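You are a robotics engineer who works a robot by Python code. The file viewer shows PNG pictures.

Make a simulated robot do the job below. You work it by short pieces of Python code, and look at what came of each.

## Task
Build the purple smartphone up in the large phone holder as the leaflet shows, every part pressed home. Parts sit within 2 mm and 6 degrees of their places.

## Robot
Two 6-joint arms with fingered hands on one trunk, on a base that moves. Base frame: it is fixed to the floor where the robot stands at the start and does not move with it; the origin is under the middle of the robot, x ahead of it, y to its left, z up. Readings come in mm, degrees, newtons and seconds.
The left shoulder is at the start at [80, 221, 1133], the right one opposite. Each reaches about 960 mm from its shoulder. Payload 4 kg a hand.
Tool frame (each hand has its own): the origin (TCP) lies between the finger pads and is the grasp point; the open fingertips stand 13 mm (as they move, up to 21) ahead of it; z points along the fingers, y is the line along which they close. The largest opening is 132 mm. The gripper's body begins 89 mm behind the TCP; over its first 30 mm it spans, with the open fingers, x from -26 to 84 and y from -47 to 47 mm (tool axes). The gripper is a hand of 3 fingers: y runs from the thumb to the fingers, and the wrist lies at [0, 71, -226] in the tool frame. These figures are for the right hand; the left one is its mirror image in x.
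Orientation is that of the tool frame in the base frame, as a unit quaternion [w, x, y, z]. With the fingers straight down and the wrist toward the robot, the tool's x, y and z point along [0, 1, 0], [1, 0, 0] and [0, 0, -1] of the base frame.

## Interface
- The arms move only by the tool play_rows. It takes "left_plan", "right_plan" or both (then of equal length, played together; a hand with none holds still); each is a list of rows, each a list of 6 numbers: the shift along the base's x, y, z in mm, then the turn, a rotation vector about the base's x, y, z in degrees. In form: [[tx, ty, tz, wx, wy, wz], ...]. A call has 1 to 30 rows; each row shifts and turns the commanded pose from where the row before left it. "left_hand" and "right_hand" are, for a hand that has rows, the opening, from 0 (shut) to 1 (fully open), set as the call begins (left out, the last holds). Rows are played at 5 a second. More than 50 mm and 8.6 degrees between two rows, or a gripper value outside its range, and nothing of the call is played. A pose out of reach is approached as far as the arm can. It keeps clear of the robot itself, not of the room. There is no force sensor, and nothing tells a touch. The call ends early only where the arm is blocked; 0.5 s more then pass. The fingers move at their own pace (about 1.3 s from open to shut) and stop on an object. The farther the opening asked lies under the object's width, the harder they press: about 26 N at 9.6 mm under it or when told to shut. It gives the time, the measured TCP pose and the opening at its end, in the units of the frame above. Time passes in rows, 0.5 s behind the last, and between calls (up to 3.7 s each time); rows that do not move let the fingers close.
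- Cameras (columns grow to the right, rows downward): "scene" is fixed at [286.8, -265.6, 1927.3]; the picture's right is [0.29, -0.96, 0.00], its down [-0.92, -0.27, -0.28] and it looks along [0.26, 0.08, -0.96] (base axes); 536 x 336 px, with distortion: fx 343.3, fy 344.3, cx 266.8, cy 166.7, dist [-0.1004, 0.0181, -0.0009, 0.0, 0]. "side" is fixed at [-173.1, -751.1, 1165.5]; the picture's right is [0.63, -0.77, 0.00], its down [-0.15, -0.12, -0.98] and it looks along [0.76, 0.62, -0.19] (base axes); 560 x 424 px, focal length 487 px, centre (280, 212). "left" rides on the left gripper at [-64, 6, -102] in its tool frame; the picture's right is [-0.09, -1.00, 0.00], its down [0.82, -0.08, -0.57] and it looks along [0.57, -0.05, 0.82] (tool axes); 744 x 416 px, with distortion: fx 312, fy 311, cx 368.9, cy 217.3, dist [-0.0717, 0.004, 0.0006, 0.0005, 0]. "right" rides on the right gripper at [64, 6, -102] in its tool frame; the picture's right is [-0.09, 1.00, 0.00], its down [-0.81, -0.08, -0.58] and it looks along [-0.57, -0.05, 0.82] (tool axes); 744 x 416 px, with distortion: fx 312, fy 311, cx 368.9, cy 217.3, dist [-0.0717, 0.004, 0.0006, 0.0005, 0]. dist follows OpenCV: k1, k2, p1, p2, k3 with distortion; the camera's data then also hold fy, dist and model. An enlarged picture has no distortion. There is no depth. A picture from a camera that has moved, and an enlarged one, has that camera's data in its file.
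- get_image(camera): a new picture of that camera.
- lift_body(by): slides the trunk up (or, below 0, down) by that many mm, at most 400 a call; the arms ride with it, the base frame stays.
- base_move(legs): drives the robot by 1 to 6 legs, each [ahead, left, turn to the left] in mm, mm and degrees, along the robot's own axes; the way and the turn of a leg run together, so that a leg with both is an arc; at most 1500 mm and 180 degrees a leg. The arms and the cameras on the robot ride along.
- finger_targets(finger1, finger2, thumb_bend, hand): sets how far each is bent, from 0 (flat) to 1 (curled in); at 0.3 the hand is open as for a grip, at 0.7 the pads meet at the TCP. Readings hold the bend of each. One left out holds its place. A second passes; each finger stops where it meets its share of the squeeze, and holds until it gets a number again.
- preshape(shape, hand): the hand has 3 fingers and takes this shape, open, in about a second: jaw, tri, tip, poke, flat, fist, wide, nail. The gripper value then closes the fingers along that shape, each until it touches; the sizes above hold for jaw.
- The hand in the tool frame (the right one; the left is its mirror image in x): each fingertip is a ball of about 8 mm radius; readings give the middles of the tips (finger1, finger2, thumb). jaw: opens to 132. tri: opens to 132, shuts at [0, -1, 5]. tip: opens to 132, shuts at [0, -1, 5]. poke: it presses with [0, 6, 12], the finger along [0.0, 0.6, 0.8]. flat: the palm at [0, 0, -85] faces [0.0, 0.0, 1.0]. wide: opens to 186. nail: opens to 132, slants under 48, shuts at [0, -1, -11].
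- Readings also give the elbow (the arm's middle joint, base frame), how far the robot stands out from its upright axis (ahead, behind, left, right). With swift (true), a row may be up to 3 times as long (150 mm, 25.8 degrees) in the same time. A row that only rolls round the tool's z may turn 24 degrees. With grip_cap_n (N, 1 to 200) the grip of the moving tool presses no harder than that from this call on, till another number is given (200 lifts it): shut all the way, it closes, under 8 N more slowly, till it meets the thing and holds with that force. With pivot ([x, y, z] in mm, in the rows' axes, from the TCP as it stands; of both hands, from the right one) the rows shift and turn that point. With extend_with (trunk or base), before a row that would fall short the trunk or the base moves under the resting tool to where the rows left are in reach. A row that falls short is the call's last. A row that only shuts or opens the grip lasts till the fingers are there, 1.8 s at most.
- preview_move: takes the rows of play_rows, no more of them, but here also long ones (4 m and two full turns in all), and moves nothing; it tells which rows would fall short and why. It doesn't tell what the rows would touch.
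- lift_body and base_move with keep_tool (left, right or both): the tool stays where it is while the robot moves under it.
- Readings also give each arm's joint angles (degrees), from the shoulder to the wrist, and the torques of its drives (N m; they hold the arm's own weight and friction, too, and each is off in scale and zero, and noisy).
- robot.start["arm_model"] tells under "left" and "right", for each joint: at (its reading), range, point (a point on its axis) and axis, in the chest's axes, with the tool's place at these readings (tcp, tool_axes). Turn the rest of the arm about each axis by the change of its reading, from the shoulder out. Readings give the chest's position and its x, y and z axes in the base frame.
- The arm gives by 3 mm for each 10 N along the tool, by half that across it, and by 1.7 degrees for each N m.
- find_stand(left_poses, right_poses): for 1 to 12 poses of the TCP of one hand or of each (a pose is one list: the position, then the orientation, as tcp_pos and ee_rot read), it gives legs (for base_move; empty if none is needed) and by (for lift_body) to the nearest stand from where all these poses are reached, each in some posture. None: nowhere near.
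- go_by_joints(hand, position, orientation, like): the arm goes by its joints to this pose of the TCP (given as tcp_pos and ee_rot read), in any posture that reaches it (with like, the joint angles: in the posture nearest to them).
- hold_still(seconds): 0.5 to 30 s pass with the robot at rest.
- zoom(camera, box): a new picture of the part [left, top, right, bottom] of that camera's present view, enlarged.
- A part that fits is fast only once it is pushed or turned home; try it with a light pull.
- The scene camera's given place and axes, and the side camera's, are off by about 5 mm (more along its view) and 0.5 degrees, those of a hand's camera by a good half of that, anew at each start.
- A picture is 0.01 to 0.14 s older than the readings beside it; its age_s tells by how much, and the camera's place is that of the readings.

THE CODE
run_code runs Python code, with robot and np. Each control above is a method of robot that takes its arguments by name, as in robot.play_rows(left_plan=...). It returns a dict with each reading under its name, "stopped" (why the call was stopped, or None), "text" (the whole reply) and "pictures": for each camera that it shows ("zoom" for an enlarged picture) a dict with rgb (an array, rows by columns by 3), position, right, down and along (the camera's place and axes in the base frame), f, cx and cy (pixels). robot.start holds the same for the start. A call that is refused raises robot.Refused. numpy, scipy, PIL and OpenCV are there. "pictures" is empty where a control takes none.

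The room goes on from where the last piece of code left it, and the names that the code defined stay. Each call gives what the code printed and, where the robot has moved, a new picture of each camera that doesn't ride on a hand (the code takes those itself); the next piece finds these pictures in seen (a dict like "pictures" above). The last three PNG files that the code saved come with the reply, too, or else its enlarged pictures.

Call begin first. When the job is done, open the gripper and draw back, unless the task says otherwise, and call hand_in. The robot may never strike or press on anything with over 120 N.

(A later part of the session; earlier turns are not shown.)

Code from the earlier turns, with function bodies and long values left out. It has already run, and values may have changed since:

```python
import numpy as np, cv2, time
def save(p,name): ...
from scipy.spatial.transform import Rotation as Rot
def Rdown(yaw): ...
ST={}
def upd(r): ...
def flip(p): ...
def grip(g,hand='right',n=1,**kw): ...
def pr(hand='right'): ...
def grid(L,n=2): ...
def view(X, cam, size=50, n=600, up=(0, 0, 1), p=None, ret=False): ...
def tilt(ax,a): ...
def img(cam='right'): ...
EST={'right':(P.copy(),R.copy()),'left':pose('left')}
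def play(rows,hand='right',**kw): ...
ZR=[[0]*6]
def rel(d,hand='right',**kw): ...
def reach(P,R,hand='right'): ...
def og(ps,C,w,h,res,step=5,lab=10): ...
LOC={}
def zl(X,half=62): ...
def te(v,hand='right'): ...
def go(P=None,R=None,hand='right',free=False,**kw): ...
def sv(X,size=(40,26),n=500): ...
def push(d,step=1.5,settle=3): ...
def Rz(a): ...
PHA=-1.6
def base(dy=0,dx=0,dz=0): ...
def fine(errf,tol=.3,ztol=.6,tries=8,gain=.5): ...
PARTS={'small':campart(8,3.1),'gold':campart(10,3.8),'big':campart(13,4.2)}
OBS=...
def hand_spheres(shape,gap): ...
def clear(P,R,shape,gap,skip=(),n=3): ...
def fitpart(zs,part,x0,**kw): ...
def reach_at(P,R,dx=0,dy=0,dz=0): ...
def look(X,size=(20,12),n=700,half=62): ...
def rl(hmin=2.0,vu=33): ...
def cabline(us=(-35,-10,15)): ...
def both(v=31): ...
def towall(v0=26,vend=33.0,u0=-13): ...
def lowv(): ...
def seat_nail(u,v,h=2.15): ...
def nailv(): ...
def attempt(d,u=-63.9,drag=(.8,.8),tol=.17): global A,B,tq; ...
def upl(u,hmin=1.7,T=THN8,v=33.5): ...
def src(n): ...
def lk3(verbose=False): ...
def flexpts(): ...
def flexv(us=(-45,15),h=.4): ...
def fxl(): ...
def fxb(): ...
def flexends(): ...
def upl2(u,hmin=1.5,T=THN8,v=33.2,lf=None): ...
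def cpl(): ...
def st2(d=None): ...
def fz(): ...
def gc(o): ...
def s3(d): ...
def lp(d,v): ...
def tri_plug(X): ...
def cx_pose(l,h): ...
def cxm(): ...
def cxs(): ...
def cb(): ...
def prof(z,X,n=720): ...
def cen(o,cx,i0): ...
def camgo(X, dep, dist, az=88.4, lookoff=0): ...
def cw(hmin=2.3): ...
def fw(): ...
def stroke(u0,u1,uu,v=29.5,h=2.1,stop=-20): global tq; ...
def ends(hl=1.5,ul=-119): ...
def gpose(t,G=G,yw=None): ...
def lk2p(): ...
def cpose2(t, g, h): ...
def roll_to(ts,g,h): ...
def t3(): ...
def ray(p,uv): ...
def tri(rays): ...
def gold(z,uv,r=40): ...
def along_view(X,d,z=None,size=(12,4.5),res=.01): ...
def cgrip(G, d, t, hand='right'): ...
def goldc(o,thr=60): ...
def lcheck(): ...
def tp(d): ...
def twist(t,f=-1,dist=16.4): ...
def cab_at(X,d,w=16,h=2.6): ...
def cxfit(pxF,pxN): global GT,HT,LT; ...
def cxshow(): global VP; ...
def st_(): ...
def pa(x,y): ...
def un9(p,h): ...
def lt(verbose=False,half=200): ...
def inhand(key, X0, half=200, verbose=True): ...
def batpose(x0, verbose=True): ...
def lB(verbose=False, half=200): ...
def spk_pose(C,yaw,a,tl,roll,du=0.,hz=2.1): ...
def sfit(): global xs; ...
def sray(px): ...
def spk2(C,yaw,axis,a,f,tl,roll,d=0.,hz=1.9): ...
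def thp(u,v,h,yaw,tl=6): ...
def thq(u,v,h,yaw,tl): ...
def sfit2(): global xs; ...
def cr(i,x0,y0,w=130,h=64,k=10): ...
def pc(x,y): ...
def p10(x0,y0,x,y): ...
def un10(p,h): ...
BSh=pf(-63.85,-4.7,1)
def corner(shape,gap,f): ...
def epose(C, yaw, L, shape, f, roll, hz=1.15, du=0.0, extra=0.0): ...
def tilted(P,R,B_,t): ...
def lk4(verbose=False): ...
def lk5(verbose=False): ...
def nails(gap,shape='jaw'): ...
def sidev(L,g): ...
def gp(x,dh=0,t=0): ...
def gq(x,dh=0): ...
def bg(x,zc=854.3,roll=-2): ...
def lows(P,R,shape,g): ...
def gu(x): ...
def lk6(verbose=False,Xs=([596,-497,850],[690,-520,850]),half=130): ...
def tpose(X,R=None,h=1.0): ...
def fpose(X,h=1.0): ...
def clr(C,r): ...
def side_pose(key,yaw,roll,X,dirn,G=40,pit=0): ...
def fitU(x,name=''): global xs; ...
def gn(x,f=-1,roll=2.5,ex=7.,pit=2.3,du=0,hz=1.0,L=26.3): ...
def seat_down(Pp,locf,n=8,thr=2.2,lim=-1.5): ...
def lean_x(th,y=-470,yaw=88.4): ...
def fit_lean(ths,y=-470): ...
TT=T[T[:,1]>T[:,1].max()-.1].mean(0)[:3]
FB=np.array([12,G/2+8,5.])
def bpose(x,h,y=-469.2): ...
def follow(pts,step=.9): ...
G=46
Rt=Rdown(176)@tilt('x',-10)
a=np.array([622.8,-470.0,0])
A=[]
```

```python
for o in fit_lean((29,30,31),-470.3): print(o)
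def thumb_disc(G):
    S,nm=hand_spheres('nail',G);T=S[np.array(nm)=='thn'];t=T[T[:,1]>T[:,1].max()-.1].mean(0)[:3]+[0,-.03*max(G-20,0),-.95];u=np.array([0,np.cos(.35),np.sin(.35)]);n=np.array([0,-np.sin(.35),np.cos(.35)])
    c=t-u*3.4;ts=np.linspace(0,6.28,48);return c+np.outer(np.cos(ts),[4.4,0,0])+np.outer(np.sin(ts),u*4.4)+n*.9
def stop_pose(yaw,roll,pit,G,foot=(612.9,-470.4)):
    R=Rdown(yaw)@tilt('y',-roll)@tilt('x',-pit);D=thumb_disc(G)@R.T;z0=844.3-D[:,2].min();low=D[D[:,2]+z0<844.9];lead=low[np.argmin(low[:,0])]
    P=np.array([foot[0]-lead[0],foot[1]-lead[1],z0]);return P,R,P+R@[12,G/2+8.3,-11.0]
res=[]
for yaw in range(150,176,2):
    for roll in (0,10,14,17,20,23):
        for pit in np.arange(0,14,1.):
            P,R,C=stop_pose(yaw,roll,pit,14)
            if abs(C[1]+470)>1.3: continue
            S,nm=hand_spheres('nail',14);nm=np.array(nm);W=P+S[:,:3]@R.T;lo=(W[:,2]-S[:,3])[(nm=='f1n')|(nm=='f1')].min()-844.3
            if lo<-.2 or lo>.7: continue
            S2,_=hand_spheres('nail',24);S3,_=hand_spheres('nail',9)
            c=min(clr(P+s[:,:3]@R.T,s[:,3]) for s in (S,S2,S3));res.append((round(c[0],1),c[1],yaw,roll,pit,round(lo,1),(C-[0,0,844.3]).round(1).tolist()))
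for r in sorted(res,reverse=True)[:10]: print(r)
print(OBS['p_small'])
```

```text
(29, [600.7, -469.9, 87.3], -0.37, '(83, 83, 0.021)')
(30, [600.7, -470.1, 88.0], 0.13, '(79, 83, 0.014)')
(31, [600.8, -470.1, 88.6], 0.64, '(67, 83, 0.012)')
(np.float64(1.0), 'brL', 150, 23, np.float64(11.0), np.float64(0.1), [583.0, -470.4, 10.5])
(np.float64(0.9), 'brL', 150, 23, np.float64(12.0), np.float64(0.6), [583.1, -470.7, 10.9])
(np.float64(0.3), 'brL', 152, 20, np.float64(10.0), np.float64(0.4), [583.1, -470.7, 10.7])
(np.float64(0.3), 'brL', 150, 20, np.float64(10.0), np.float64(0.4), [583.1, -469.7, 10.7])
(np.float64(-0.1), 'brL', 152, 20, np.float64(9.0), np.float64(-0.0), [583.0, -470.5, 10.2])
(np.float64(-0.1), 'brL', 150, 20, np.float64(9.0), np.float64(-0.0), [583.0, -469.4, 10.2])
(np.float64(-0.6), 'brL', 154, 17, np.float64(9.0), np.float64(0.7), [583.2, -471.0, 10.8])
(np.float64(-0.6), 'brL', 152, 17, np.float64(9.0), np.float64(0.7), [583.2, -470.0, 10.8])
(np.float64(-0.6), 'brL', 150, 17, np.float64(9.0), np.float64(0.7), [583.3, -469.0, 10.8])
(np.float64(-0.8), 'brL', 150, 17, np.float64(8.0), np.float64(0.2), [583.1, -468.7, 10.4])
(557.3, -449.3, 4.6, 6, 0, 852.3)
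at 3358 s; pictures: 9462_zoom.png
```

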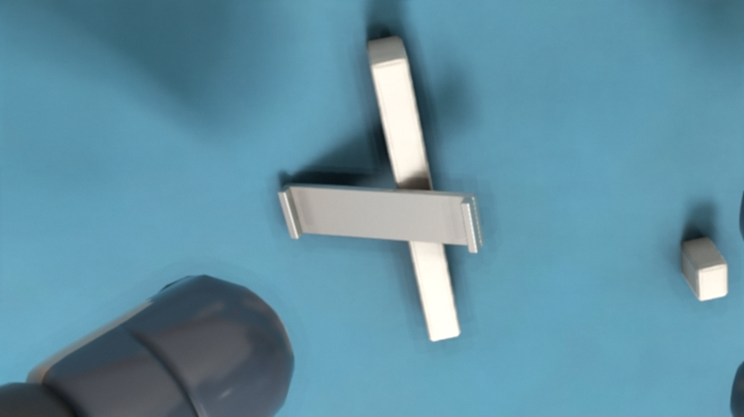

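```python
G=46;TB=np.array([0,-31.9,-11.9])
def tbp(x,h,R,y=-470.0): return np.array([x,y,844.3+h])-R@TB
for yaw in (10,20,30,40):
    R=Rdown(yaw)@tilt('x',-16);P=tbp(582,8.9,R)
    print(yaw,[[round(reach_at(p,R,0,dy,0)[0]) for p in (P,P+[25,0,10],P+[0,0,30])] for dy in (260,340,400,450)],clear(P,R,'nail',G,skip=('mat',),n=2))
print(lows(P,R,'nail',G))
x=np.array([625,-470,844.3,-90]);P,R,g=gn(x,-1);print(np.degrees(np.arctan2(R[1,1],R[0,1])),[round(reach_at(P,R,0,dy,0)[0]) for dy in (260,340,400,450)],clear(P,R,'nail',g+6,skip=('mat',)))
x=np.array([645,-470,844.3,-70]);P,R,g=gn(x,-1);print([round(reach_at(P,R,0,dy,0)[0]) for dy in (260,340,400,450)],clear(P,R,'nail',g+6,skip=('mat',)))
P,R,g=gn(np.r_[BSh+[0,0,2],PHA],-1);print([round(reach_at(P,R,0,dy,0)[0]) for dy in (260,340,400,450)])
save(sv([600,-470,853],(70,30),600),'b.png')
```

```text
10 [[10, 9, 5], [14, 13, 8], [18, 18, 12], [23, 23, 16]] [(2.7, 'brL', 'th'), (11.5, 'p_front', 'th')]
20 [[12, 11, 6], [16, 15, 10], [20, 20, 14], [25, 25, 19]] [(2.7, 'brL', 'th'), (8.6, 'p_front', 'th')]
30 [[14, 13, 9], [18, 18, 13], [23, 22, 17], [27, 27, 21]] [(2.8, 'brL', 'th'), (6.3, 'p_front', 'th')]
40 [[16, 16, 12], [21, 21, 16], [26, 25, 20], [30, 30, 24]] [(2.8, 'brL', 'th'), (5.3, 'p_front', 'th')]
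{np.str_('f1'): 861.6, np.str_('f1n'): 860.0, np.str_('f2'): 861.6, np.str_('f2n'): 860.0, np.str_('th'): 844.3, np.str_('thn'): 842.7}
16.93712817347375 [5, 13, -3, -16] [(-2.3, 'brL', 'th'), (7.7, 'p_mb', 'f1'), (21.1, 'p_flex', 'f2')]
[13, 16, -2, -14] [(0.3, 'p_mb', 'f1'), (13.5, 'brL', 'th'), (24.2, 'brS', 'th')]
[17, 20, 24, 28]
at 3358 s; pictures: b.png
```

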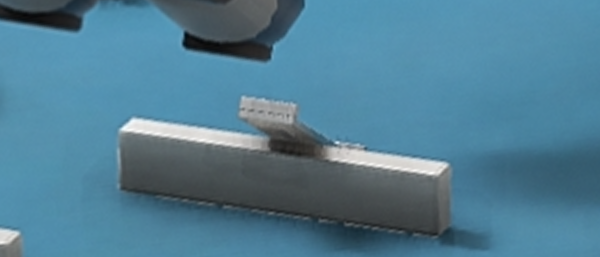

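```python
rel([0,0,40],step=12);go([590,-470,950],Rdown(120),step=15,astep=8);go([570,-600,960],Rdown(100),step=20,astep=8);base(dy=300)
go([600,-460,915],Rdown(75),step=20,astep=8);Rb=Rdown(27)@tilt('x',-16)
go(tbp(578,32,Rb),Rb,step=8,astep=7);pr();lk6(True);lk6(True)
save(flip(LOC['p']),'c.png')
for o in fit_lean((29,30,31),-470.2): print(o)
go(tbp(578,15,Rb),Rb,step=4);fine(lambda:(lk6() and tbp(579,11.3,Rb)-EST['right'][0]),tol=.4,ztol=.6,gain=.7,tries=4)
seat_down(tbp(579.5,9.2,Rb),lk6,lim=-1.2);print(te(TB)-[0,0,844.3],ST['right_fingertips'])
save(look([592,-470,853],(56,36),900),'a.png');save(sv([590,-470,853],(70,30),1200),'b.png')
```

```text
None [110.3, -76.9, 0.3]
chest [ 113.5  -76.6 1521.5]
[609.7, -454.1, 873.4] 45.8 nail [0.6, 0.6, 0.48] [[10.9, 31.1, -11.5], [-12.2, 31.1, -11.2], [-0.3, -33.0, -12.5]]
loc_edges [-0.87 -0.61 -0.49  0.01 -0.01 -0.04] (174, 301, 0.043)
loc_edges [ 0.14 -0.28 -0.31  0.01  0.01 -0.03] (175, 299, 0.061)
(29, [601.4, -469.8, 89.6], 0.41, '(34, 83, 0.103)')
(30, [600.8, -469.8, 88.8], 0.27, '(52, 83, 0.045)')
(31, [600.9, -469.7, 88.0], 0.7, '(66, 83, 0.053)')
  e [ 1.95 -0.65 -4.24];  e [-0.13  0.12 -1.51];  e [-0.1   0.74  0.18];  e [0.2  0.24 0.09]; ok
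[(1.17, 0.6), (0.65, -1.9), (0.84, 0.1), (0.66, 0.4)] [-0.38  0.17  0.66]
[ 579.05 -469.71    9.82] [[10.9, 31.1, -11.5], [-12.2, 31.1, -11.2], [-0.4, -31.8, -11.9]]
at 3381 s; pictures: scene, side, c.png, a.png, b.png
```

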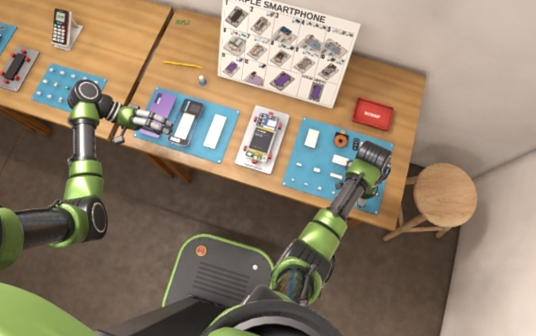

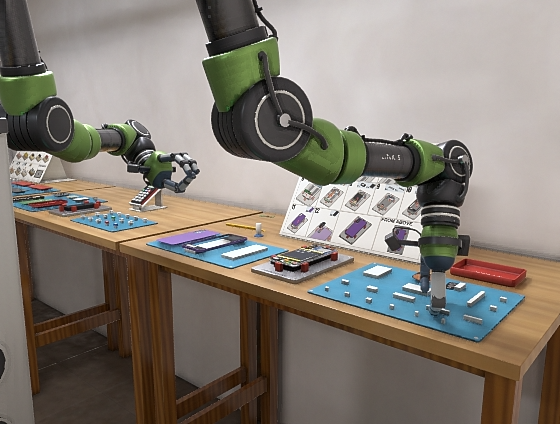

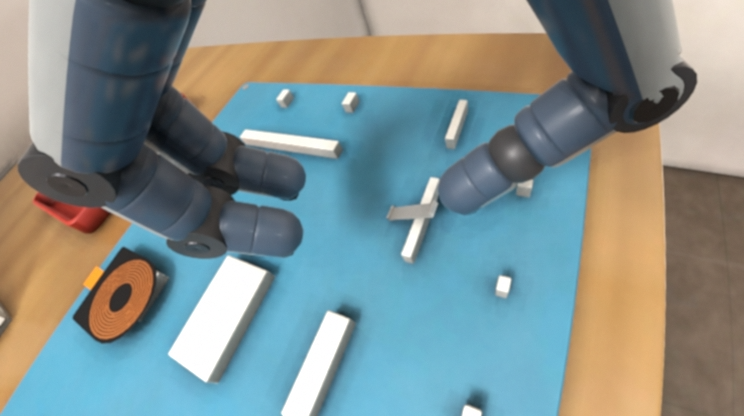

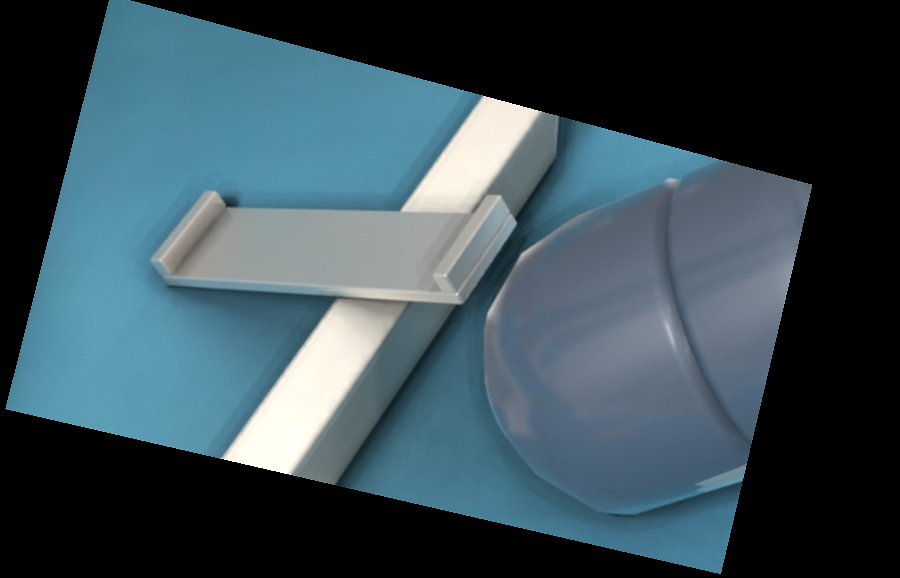

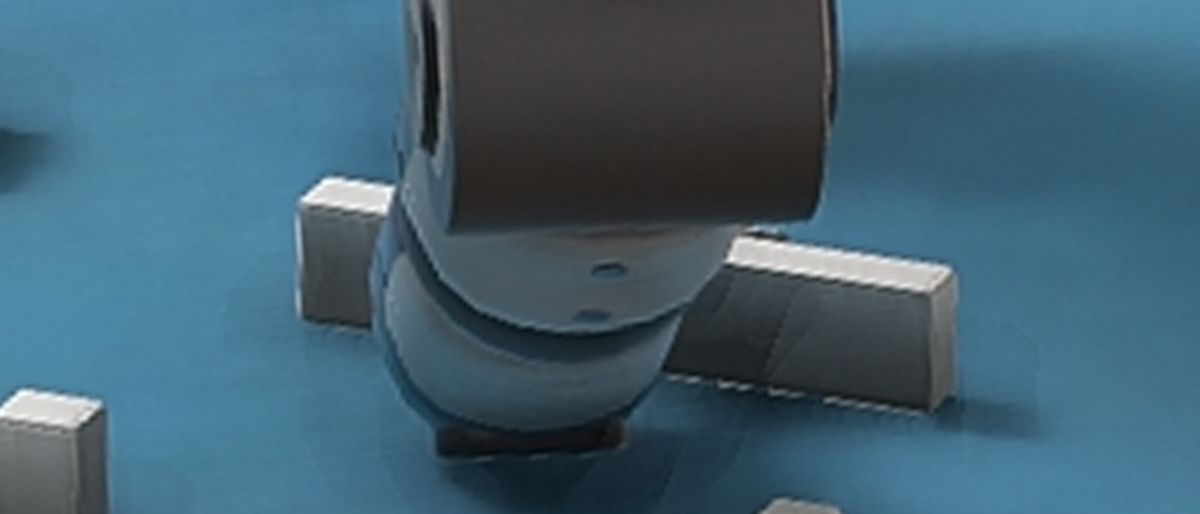

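```python
Rb=Rdown(24)@tilt('x',-31);P=tbp(579,9.1,Rb);print(clear(P,Rb,'nail',G,skip=('mat',)),[clear(tbp(x_,h_,Rb),Rb,'nail',G,skip=('mat',),n=1) for x_,h_ in ((584,10),(588.6,17.4),(596,18.5),(604,18.5))],lows(P,Rb,'nail',G),reach(P,Rb)[0])
push([-1,0,3],step=1.5);go(tbp(577.5,13.5,Rb),Rb,step=2,astep=3);fine(lambda:(lk6() and tbp(578.5,11.3,Rb)-EST['right'][0]),tol=.4,ztol=.6,gain=.7,tries=4)
seat_down(tbp(579,8.8,Rb),lk6,lim=-1.0,thr=2.8);print(te(TB)-[0,0,844.3],ST['right_fingertips'])
save(look([588,-470,853],(64,40),900),'a.png');save(sv([585,-470,853],(80,34),1200),'b.png');save(flip(img()),'c.png')
```

```text
[(2.3, 'p_front', 'th'), (5.3, 'brL', 'thn'), (15.6, 'p_small', 'th')] [[(0.3, 'brL', 'thn')], [(0.2, 'brL', 'thn')], [(0.2, 'brL', 'thn')], [(2.9, 'brL', 'th')]] {np.str_('f1'): 877.1, np.str_('f1n'): 875.3, np.str_('f2'): 877.1, np.str_('f2n'): 875.3, np.str_('th'): 844.6, np.str_('thn'): 843.0} 23.303953716285804
  e [ 0.18  0.07 -1.45];  e [ 0.4   0.8  -0.63];  e [ 0.16 -0.49  0.28];  e [ 0.24 -0.36  0.15]; ok
[(0.87, -0.6), (0.6, 0.9), (0.07, 3.0)] [ 0.08 -0.29  0.07]
[ 579.2  -470.48    8.7 ] [[10.9, 31.1, -11.5], [-12.2, 31.1, -11.2], [0.4, -31.9, -12.4]]
at 3391 s; pictures: scene, side, a.png, b.png, c.png
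```

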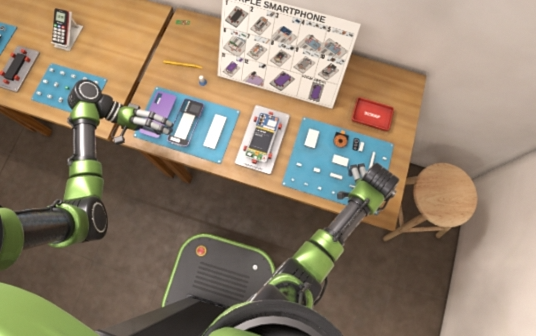

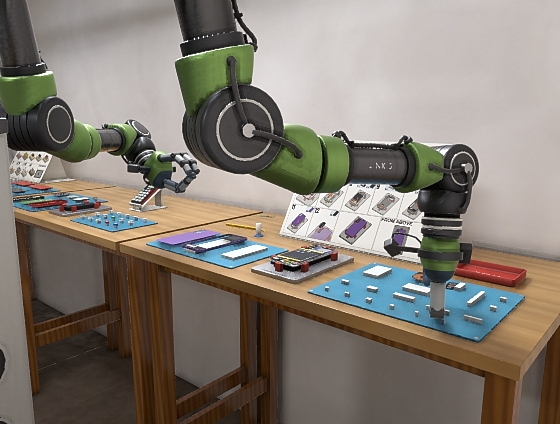

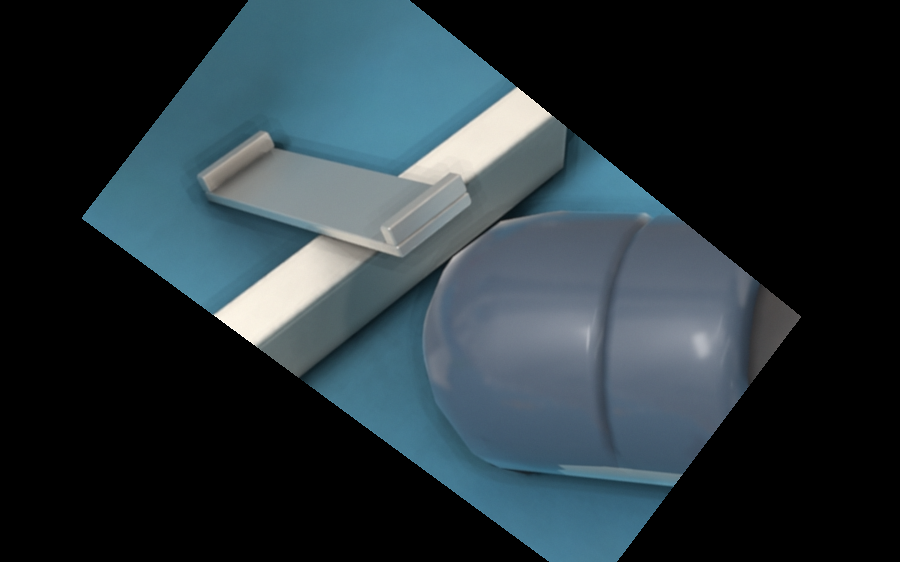

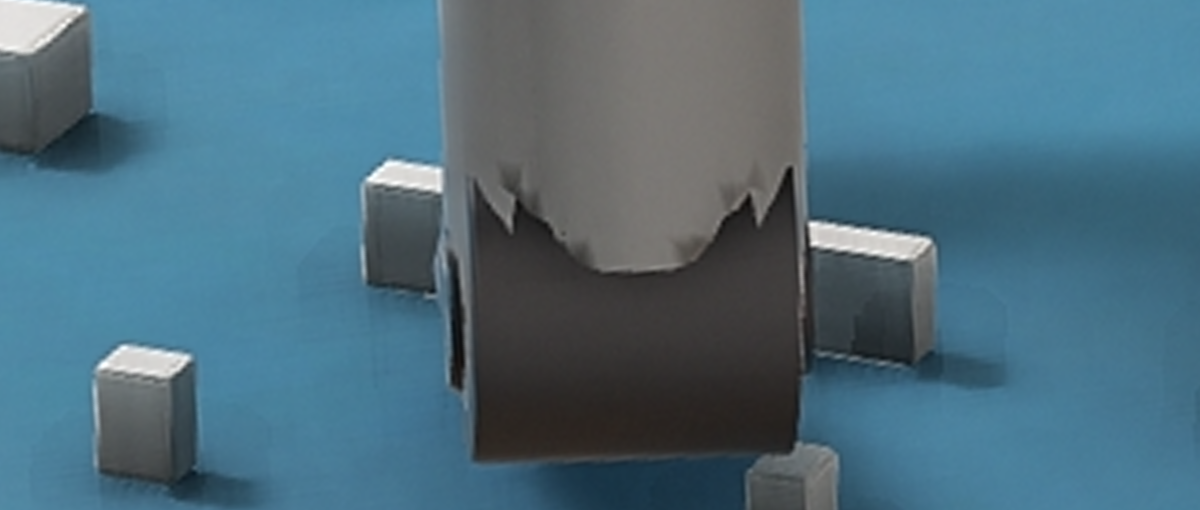

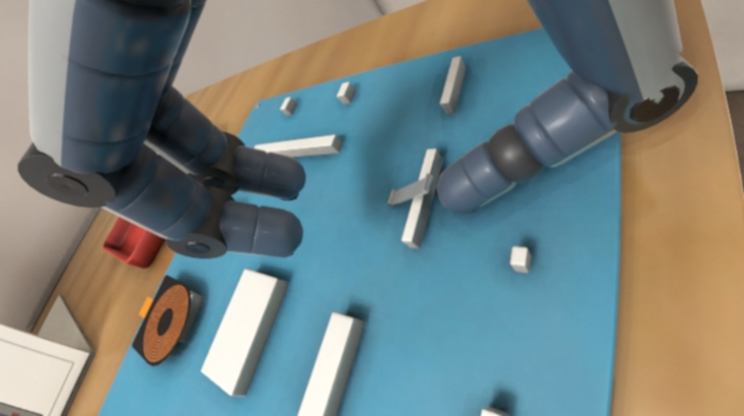

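```python
push([0,.3,.7],step=.5);lk6();print((te(TB)-[0,0,844.3]).round(2));A=[]
def lean1(th=30):
    o=fit_lean((th,),-470.0)[0];return o[1],o[2],o[3]
print(lean1())
for tx in (580.8,581.5,582.1):
    t=te(TB);push([(tx-t[0])*.85,np.clip(-469.9-t[1],-.4,.4)*.6,np.clip(853.15-t[2],-.3,.3)*.5],step=.4);lk6();print((te(TB)-[0,0,844.3]).round(2),lean1());A.append(look([590,-470,856],(30,24),460))
save(np.hstack(A),'a.png')
```

```text
[ 578.62 -470.53    9.23]
([600.8, -469.7, 88.9], 0.26, '(71, 83, 0.033)')
[ 580.03 -470.57    9.04] ([601.0, -469.7, 89.0], 0.4, '(73, 83, 0.03)')
[ 582.23 -469.98    9.13] ([600.4, -470.0, 84.6], -0.22, '(37, 83, 0.013)')
[ 582.15 -469.94    9.13] ([600.3, -470.0, 84.6], -0.26, '(39, 83, 0.014)')
at 3396 s; pictures: scene, side, a.png
```

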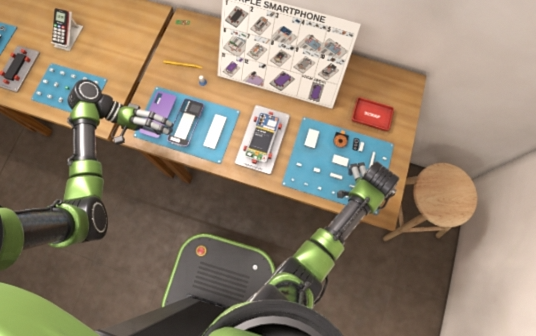

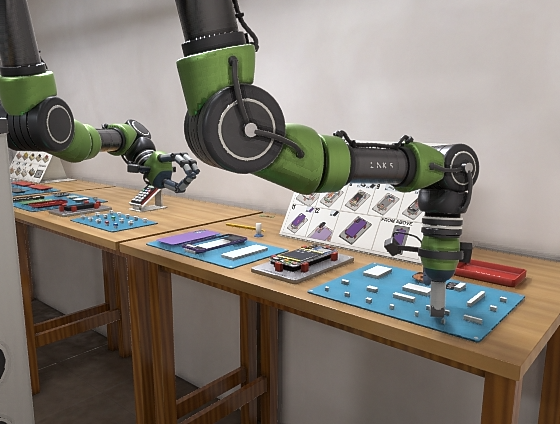

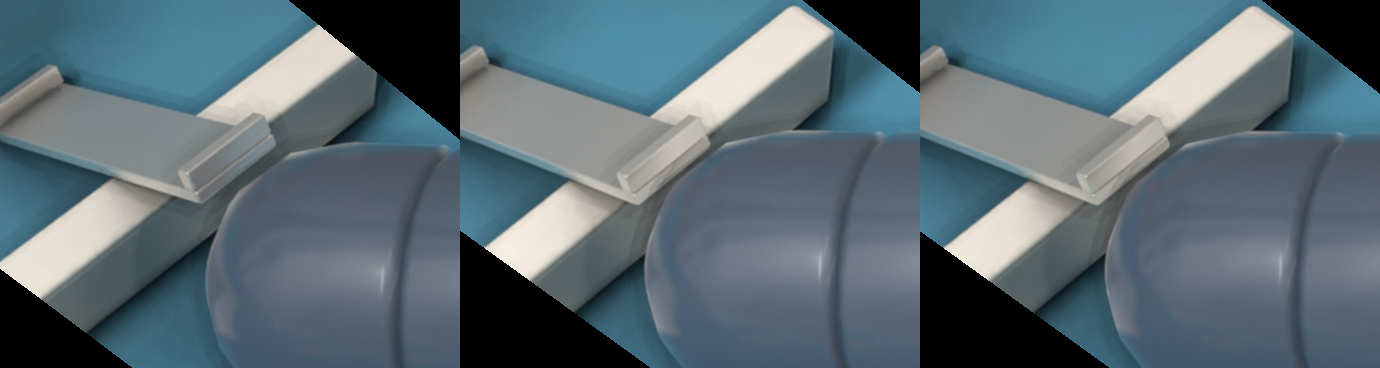

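```python
for o in fit_lean((26,27,28,29),-470.0): print(o)
A=[]
for d_ in ([.7,0,2.2],[.9,0,2.2],[.8,0,2.2]):
    push(d_,step=.6);lk6();print((te(TB)-[0,0,844.3]).round(2));A.append(look([596,-470,856],(44,32),460))
save(np.hstack(A),'a.png')
```

```text
(26, [602.2, -470.1, 88.1], -0.48, '(57, 83, 0.018)')
(27, [601.6, -470.1, 87.3], -0.51, '(52, 83, 0.029)')
(28, [601.7, -469.9, 86.4], 0.19, '(54, 83, 0.023)')
(29, [601.8, -469.7, 85.5], 0.74, '(60, 83, 0.027)')
[ 582.67 -470.28   10.73]
[ 582.97 -469.96   13.21]
[ 584.38 -469.63   15.98]
at 3401 s; pictures: scene, side, a.png
```

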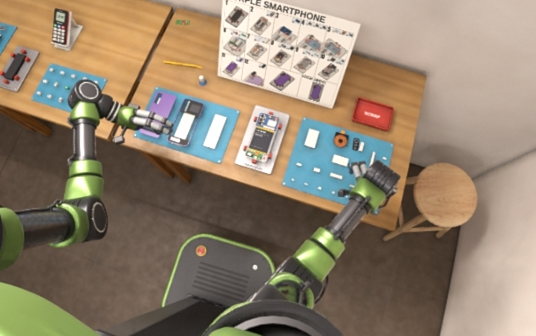

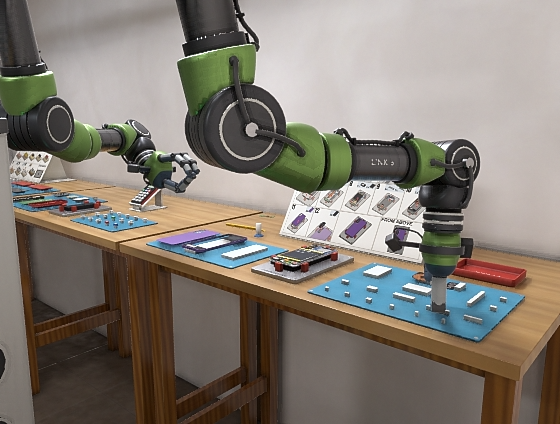

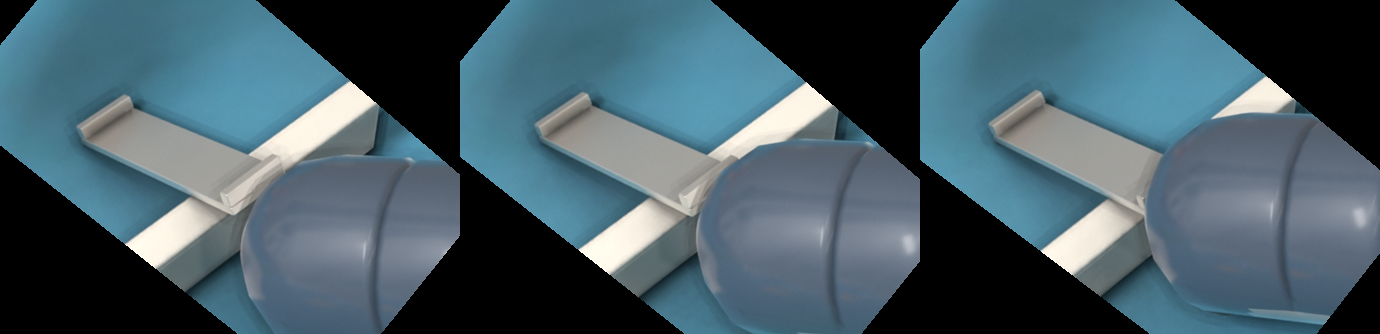

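```python
push([-4,0,1],step=1,settle=0);push([0,0,18],step=4)
def fdisc(G,f):
    c=np.array([12*f,G/2+7.5,-2.2]);ts=np.linspace(0,6.28,48);return c+np.outer(np.cos(ts),[4.4,0,0])+np.outer(np.sin(ts),[0,4.2,0]),c
def tball(G): return np.array([0,-G/2-9.2,-12.2])
def wedge_pose(yaw,roll,pit,G=10.5,xb=583.5,yb=-470.0):
    R=Rdown(yaw)@tilt('y',roll)@tilt('x',-pit);D,c=fdisc(G,-1);D=D@R.T;T=thumb_disc(G)@R.T
    z0=844.3-min(D[:,2].min(),T[:,2].min());b=R@tball(G);P=np.array([xb-b[0],yb-b[1],z0]);low=D[D[:,2]+z0<844.3+1.3];lead=(low[np.argmin(low[:,0])] if len(low) else D[0])+P
    return P,R,lead,D[:,2].min()+z0-844.3,T[:,2].min()+z0-844.3,b[2]+z0-844.3
res=[]
for yaw in (20,22,24,26,28):
    for roll in (0,6,9,12,15):
        for pit in np.arange(1,12,1.):
            P,R,lead,hf,ht,hb=wedge_pose(yaw,roll,pit)
            if hf>.35 or ht>.35 or abs(lead[1]+470.8)>1.2: continue
            c=min(clr(P+s[:,:3]@R.T,s[:,3]) for s in (hand_spheres('nail',g_)[0] for g_ in (10.5,18,28)));res.append((round(float(c[0]),1),c[1],yaw,roll,float(pit),lead[:2].round(1).tolist(),round(float(hf),1),round(float(ht),1),round(float(hb),1),round(reach(P,R)[0])))
for r in sorted(res,reverse=True)[:10]: print(r)
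go(tbp(578,32,Rdown(25)@tilt('x',-10)),Rdown(25)@tilt('x',-10),step=5,astep=5);lk6()
for o in fit_lean((24,25,26,27),-470.0): print(o)
save(look([600,-470,851],(50,34),800),'a.png')
```

```text
(1.4, 'brL', 20, 12, 4.0, [608.9, -469.8], 0.0, 0.3, 11.4, 6)
(1.3, 'brL', 20, 15, 7.0, [609.2, -470.0], 0.1, 0.0, 10.9, 7)
(1.3, 'brL', 20, 12, 5.0, [609.0, -469.8], 0.1, 0.0, 11.0, 6)
(0.7, 'brL', 20, 9, 3.0, [608.9, -470.3], 0.0, 0.0, 11.1, 6)
(-0.1, 'brL', 20, 6, 1.0, [608.7, -470.8], 0.0, 0.0, 11.2, 6)
(-0.6, 'brL', 22, 6, 1.0, [608.8, -469.9], 0.0, 0.0, 11.2, 6)
(24, [604.5, -469.9, 86.5], 0.41, '(57, 83, 0.072)')
(25, [602.7, -470.0, 87.8], -0.6, '(59, 83, 0.024)')
(26, [603.7, -470.0, 87.0], 1.03, '(41, 83, 0.057)')
(27, [602.9, -469.8, 88.2], 0.8, '(46, 83, 0.06)')
at 3406 s; pictures: scene, side, a.png
```

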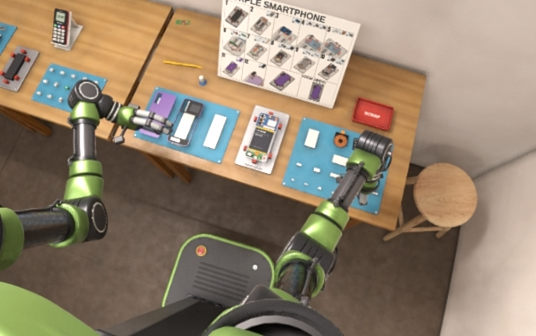

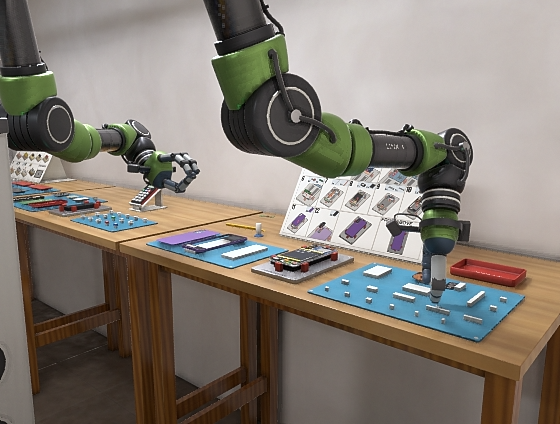

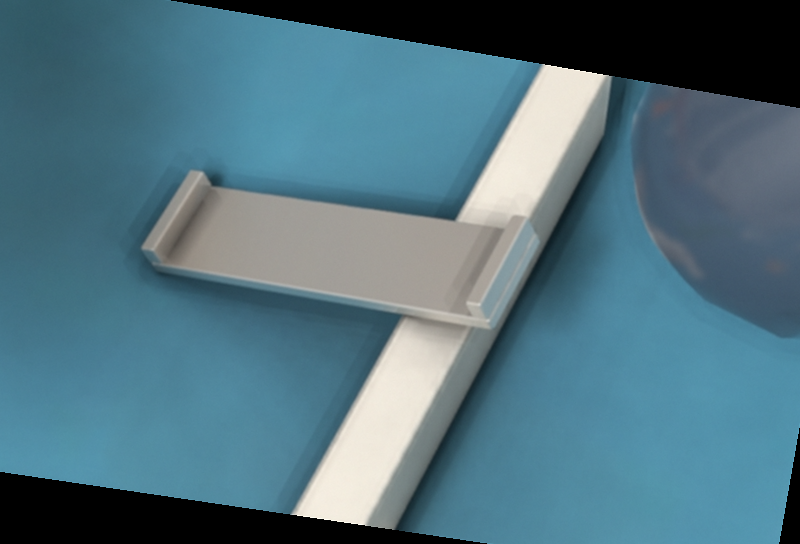

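```python
Pw,Rw,lead,hf,ht,hb=wedge_pose(20.5,11,4.3);print(lead,hf,ht,hb);LD=Rw.T@(lead-Pw)
def leadp(G): return LD+[0,(G-10.5)/2,0]
grip(32/132,n=2,grip_cap_n=3);P1=np.r_[618.8,-470.0,0]-Rw@leadp(32);P1[2]=Pw[2];print(clear(P1,Rw,'nail',32,skip=('mat',)),clear(P1-[6,0,0],Rw,'nail',32,skip=('mat',)),lows(P1,Rw,'nail',32))
go(P1+[0,0,22],Rw,step=5,astep=4);lk6(True);go(P1+[0,0,6],Rw,step=4);fine(lambda:(lk6() and P1+[0,0,2.2]-EST['right'][0]),tol=.4,ztol=.6,gain=.7,tries=4)
seat_down(P1,lk6,lim=-.8,thr=2.6);push([0,0,.5],step=.5);A=[look([602,-470,850],(60,40),650)]
for k in range(5):
    t=te(leadp(32));dx=612.8-t[0]
    if dx>-.4: break
    push([max(dx*.8,-2.5),np.clip(-470-t[1],-.4,.4)*.6,np.clip(Pw[2]+.1-EST['right'][0][2],-.3,.3)*.5],step=.7);lk6();print(te(leadp(32)).round(2),round(EST['right'][0][2]-Pw[2],2),end=' ')
A.append(look([602,-470,850],(60,40),650));save(grid(A),'a.png');pr()
```

```text
[ 608.98 -469.73  845.23] 0.022774645288222928 0.0 10.993647415470605
[(4.4, 'p_front', 'th'), (10.1, 'brL', 'f1'), (17.6, 'p_gb', 'f1')] [(3.2, 'p_front', 'th'), (4.8, 'brL', 'f1'), (17.3, 'p_gb', 'f1')] {np.str_('f1'): 851.1, np.str_('f1n'): 849.5, np.str_('f2'): 846.5, np.str_('f2n'): 844.9, np.str_('th'): 845.2, np.str_('thn'): 842.3}
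loc_edges [ 0.17  0.5   0.03 -0.01  0.    0.02] (173, 308, 0.059)
  e [-0.35 -0.22 -4.33];  e [ 0.02  0.11 -1.29];  e [ 0.52  0.61 -0.37];  e [-0.27 -0.18 -0.62];
[(1.28, -1.1), (1.26, -0.2), (0.85, -0.4), (0.82, 3.1)] [ 0.16 -0.28  0.82]
[ 617.36 -469.87  847.01] 1.05 [ 614.55 -470.01  847.05] 1.14 [ 612.71 -469.58  846.99] 1.06 [591.0, -466.0, 844.7] 33.1 nail [0.65, 0.65, 0.48] [[12.2, 24.0, -11.0], [-11.5, 23.4, -11.1], [-0.3, -25.6, -12.1]]
at 3423 s; pictures: scene, side, a.png
```

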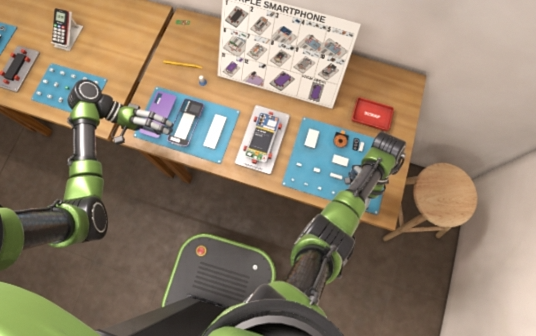

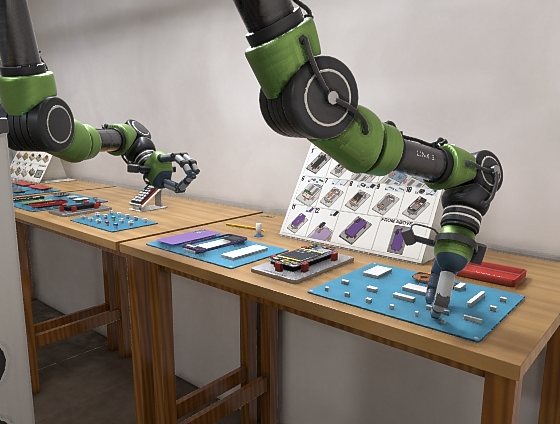

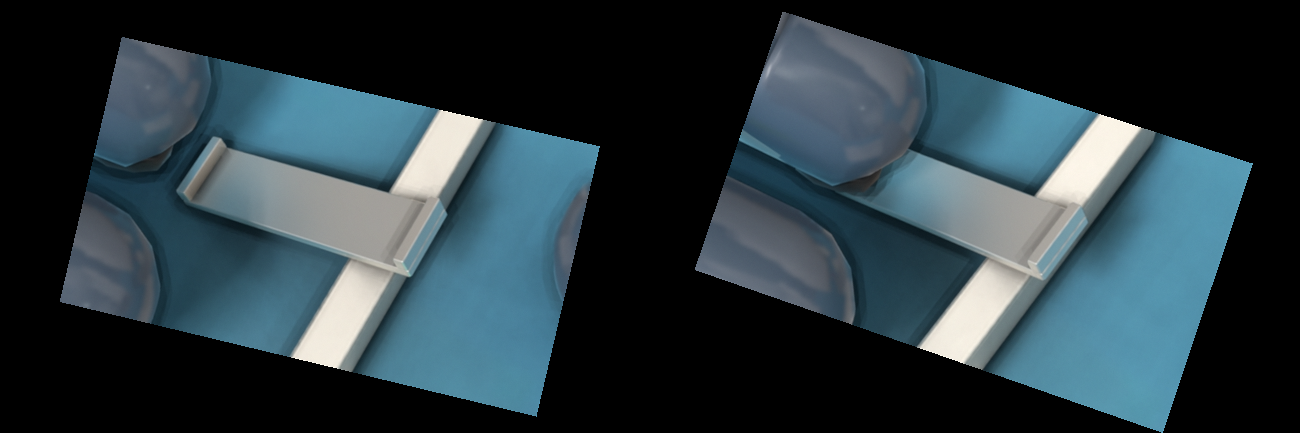

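```python
push([0,0,2.5],step=1,settle=0);push([7,0,0],step=2)
Pw,Rw,lead,hf,ht,hb=wedge_pose(20.5,9,.6);print(lead,hf,ht,hb);LD=Rw.T@(lead-Pw)
P1=np.r_[619.0,-470.0,0]-Rw@leadp(32);P1[2]=Pw[2]-.1;D,c=fdisc(32,-1);print('f2 low',(P1+D@Rw.T)[:,2].min(),'thumb low',(P1+thumb_disc(32)@Rw.T)[:,2].min(),lows(P1,Rw,'nail',32),[clear(Pw,Rw,'nail',g_,skip=('mat',),n=1) for g_ in (10.5,14)])
go(P1+[0,0,4],Rw,step=2,astep=1.5);fine(lambda:(lk6() and P1+[0,0,2.2]-EST['right'][0]),tol=.4,ztol=.6,gain=.7,tries=4)
seat_down(P1,lk6,lim=-1.2,thr=2.8);z_c=EST['right'][0][2];push([0,0,.5],step=.5);A=[look([602,-470,850],(60,40),650)]
for k in range(5):
    t=te(leadp(32));dx=612.8-t[0]
    if dx>-.4: break
    push([max(dx*.8,-2.5),np.clip(-470-t[1],-.4,.4)*.6,np.clip(z_c+.05-EST['right'][0][2],-.3,.3)*.5],step=.7);lk6();print(te(leadp(32)).round(2),round(EST['right'][0][2]-Pw[2],2),end=' ')
A.append(look([602,-470,850],(60,40),650));save(grid(A),'a.png');pr()
```

```text
[ 608.47 -470.03  845.19] 0.0 0.9458870439314069 12.16190906638667
f2 low 844.311185735076 thumb low 845.0309778795876 {np.str_('f1'): 849.3, np.str_('f1n'): 848.0, np.str_('f2'): 845.5, np.str_('f2n'): 844.2, np.str_('th'): 846.9, np.str_('thn'): 843.9} [[(0.5, 'brL', 'f1')], [(2.0, 'brL', 'f1')]]
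  e [0.03 0.64 0.07];  e [ 0.32  0.07 -0.01]; ok
[(2.19, 0.7), (1.36, 0.2), (0.64, 0.2), (-0.3, 0.3), (-0.59, -0.4), (-0.37, 0.2), (-0.53, 1.4), (-1.0, 3.2)] [ 0.04  0.02 -1.  ]
[ 616.71 -470.2   844.61] -0.62 [ 613.56 -469.99  844.91] -0.28 [ 613.1  -469.97  844.53] -0.67 [592.1, -466.8, 843.4] 33.5 nail [0.65, 0.65, 0.48] [[12.2, 24.0, -11.0], [-11.5, 23.4, -11.1], [-0.8, -26.0, -12.7]]
at 3442 s; pictures: scene, side, a.png
```

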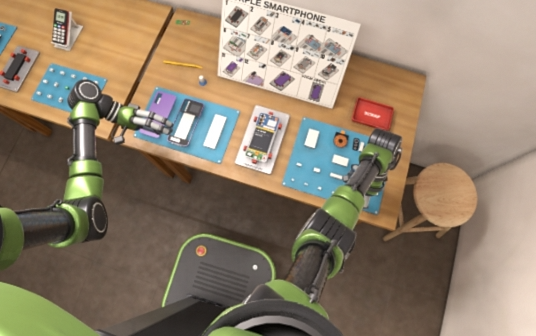

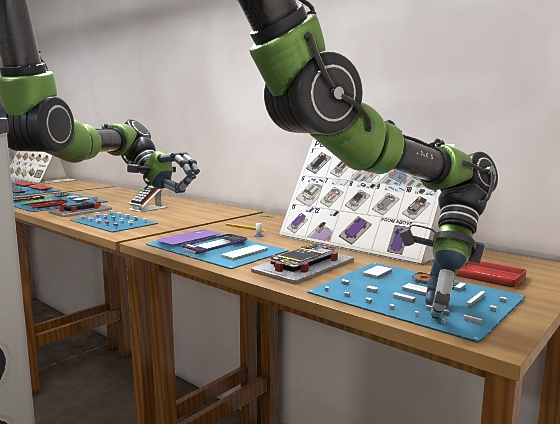

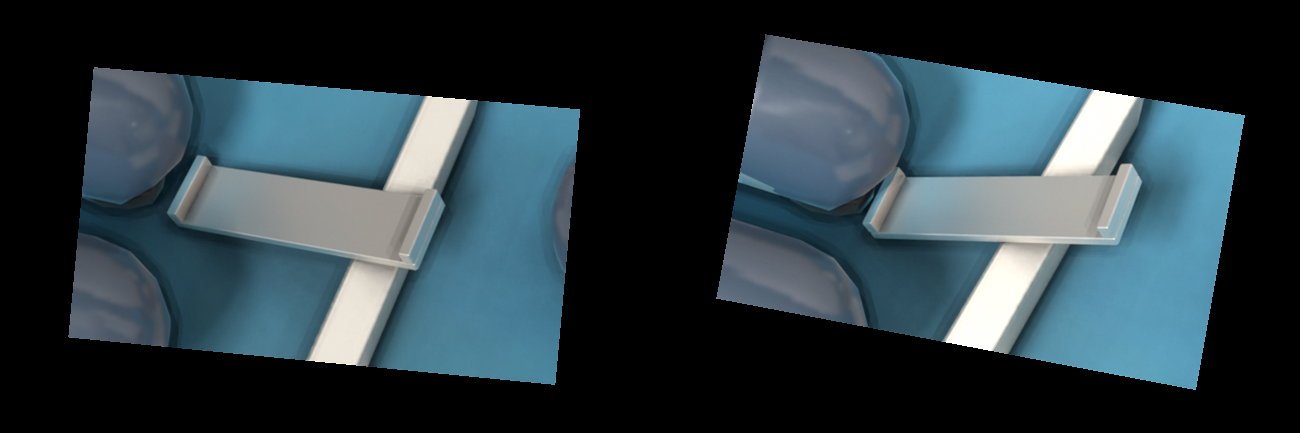

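```python
for o in fit_lean((30,31.5,33,34.5,36),-470.3): print(o)
x=fitpart(zl([600,-470,850],110),PARTS['brL2'],lean_x(33,-470.3),prior=(1,1,1,3,.01,3),rngs=(1.5,.8,.4),name='a.png',size=56);print(x)
print('foot',x[:3]+Rz(x[3])@Rot.from_rotvec([x[5],0,0],degrees=True).apply([0,-13.15,0]),'end',x[:3]+Rz(x[3])@Rot.from_rotvec([x[5],0,0],degrees=True).apply([0,13.15,0]),te(leadp(32)),te(tball(32)))
```

```text
(30, [600.0, -471.1, 96.4], -0.59, '(34, 48, 0.029)')
(31.5, [599.7, -470.9, 97.9], -0.24, '(41, 54, 0.025)')
(33, [599.4, -470.8, 96.8], 0.03, '(48, 61, 0.023)')
(34.5, [599.5, -470.6, 95.8], 0.61, '(40, 73, 0.024)')
(36, [598.9, -470.7, 94.7], 0.38, '(57, 83, 0.021)')
fit [ 599.79 -470.17  852.55   98.82   -0.     30.  ] (41, 61, 0.03)
[ 599.79 -470.17  852.55   98.82   -0.     30.  ]
foot [ 611.04 -468.43  845.97] end [ 588.54 -471.92  859.12] [ 613.1  -469.97  844.53] [ 568.04 -477.59  855.69]
at 3442 s; pictures: a.png
```

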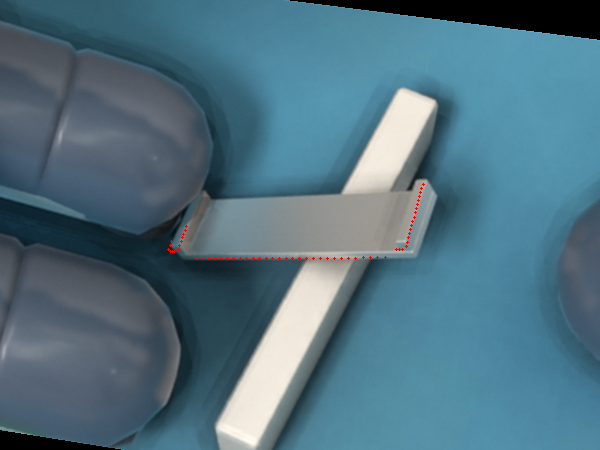

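```python
import io,contextlib
def lean_best(ths,yaws,y=-470.5,name='a.png',foot=None):
    zz=zl([598,y,853],110);best=[]
    for th in ths:
        for yw in yaws:
            x0=lean_x(th,y,yw)
            if foot is not None: x0[0]=foot-13.15*np.cos(np.radians(th))
            with contextlib.redirect_stdout(io.StringIO()) as f: x=fitpart(zz,PARTS['brL2'],x0,rngs=(1.2,.6,.3),name='',size=56)
            sc=eval(f.getvalue().split(']')[1]);best.append((sc[0],th,x))
    best.sort(key=lambda b:-b[0]);print([(b[0],b[1],b[2][[0,1,3]].round(1).tolist()) for b in best[:5]]);x=best[0][2]
    with contextlib.redirect_stdout(io.StringIO()): fitpart(zz,PARTS['brL2'],x,rngs=(.3,),name=name,size=50)
    Q=Rz(x[3])@Rot.from_rotvec([x[5],0,0],degrees=True).as_matrix();print('foot',(x[:3]+Q@[0,-13.15,0]).round(1),'end',(x[:3]+Q@[0,13.15,0]).round(1));return x
x=lean_best((33,34,35,36,37,38,39,40),(88,92,96))
save(view([600,-470,853],'scene',(60,60),600),'b.png')
```

```text
[(58, 33, [599.4, -470.8, 96.8]), (58, 36, [598.9, -470.7, 94.7]), (57, 36, [598.9, -470.7, 94.7]), (56, 36, [598.9, -470.7, 94.7]), (56, 37, [598.7, -470.7, 93.8])]
foot [ 610.4 -469.5  844.3] end [ 588.5 -472.1  858.6]
at 3442 s; pictures: a.png, b.png
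```

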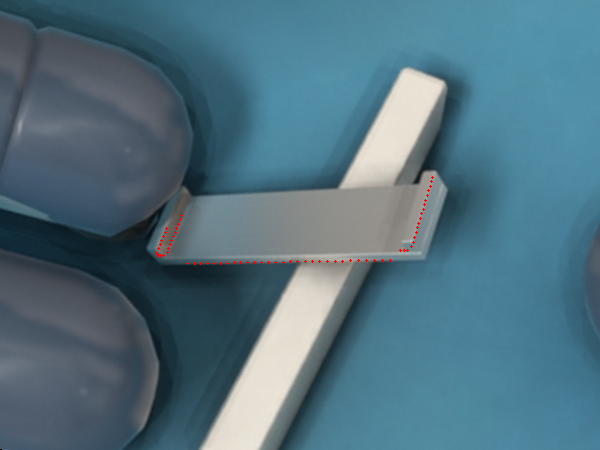

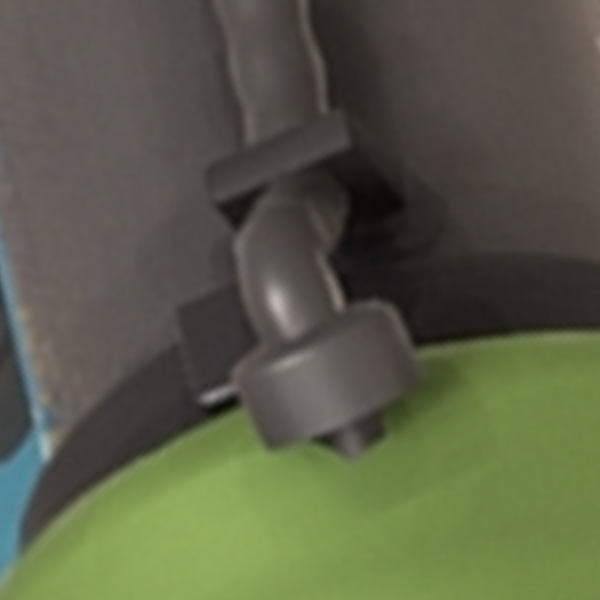

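```python
push([3.5,1,.5],step=1);lk6();x=lean_best((27,28,29,30,31),(88,93),name='a.png')
print(Pw,EST['right'][0],te(leadp(32)))
```

```text
[(56, 31, [600.9, -470.5, 97.5]), (54, 30, [600.8, -470.7, 98.2]), (51, 28, [601.6, -470.6, 99.6]), (47, 29, [600.7, -470.9, 98.9]), (44, 27, [601.7, -470.6, 100.2])]
foot [ 612.1 -469.1  844.3] end [ 589.7 -472.   857.8]
[ 596.49 -463.13  844.56] [ 593.99 -466.4   843.73] [ 616.05 -469.57  844.36]
at 3444 s; pictures: scene, side, a.png
```

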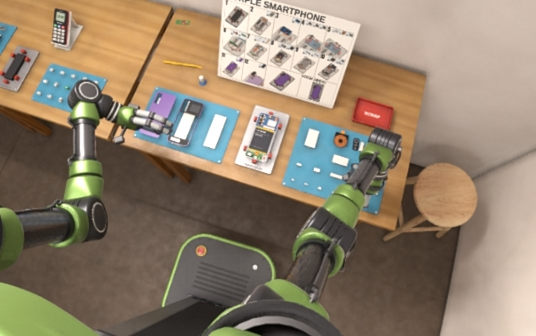

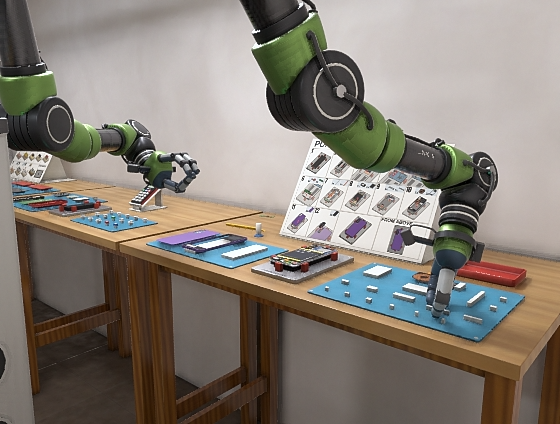

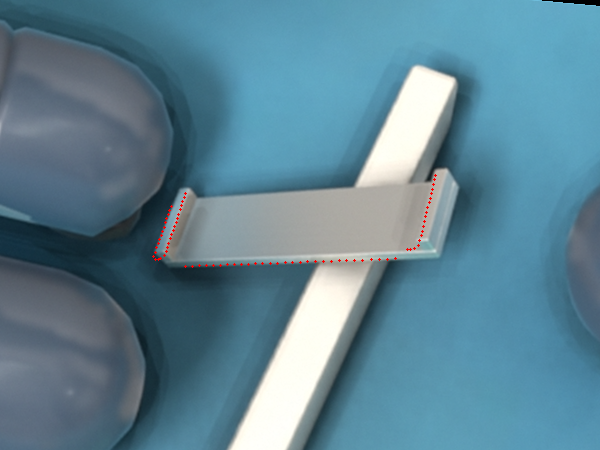

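```python
x=lean_best((36,37.5,39,40.5,42),(88.4,91),name='a.png')
vp=view([598,-470,853],'right',(44,30),1300,ret=True) if False else None
zz=zl([599,-470,853],70);save(grid([og([zz],[600,-470,h],26,36,.04,1,5) for h in (846,860.5)]),'b.png');save(sv([600,-470,853],(70,30),1200),'c.png')
```

```text
[(45, 36, [598.2, -471.1, 93.9]), (45, 36, [598.2, -471.1, 93.9]), (40, 37.5, [598.1, -471.0, 92.6]), (38, 37.5, [598.1, -471.0, 92.6]), (36, 39, [597.7, -471.0, 91.4])]
foot [ 608.8 -470.4  844.3] end [ 587.6 -471.9  859.8]
at 3444 s; pictures: a.png, b.png, c.png
```

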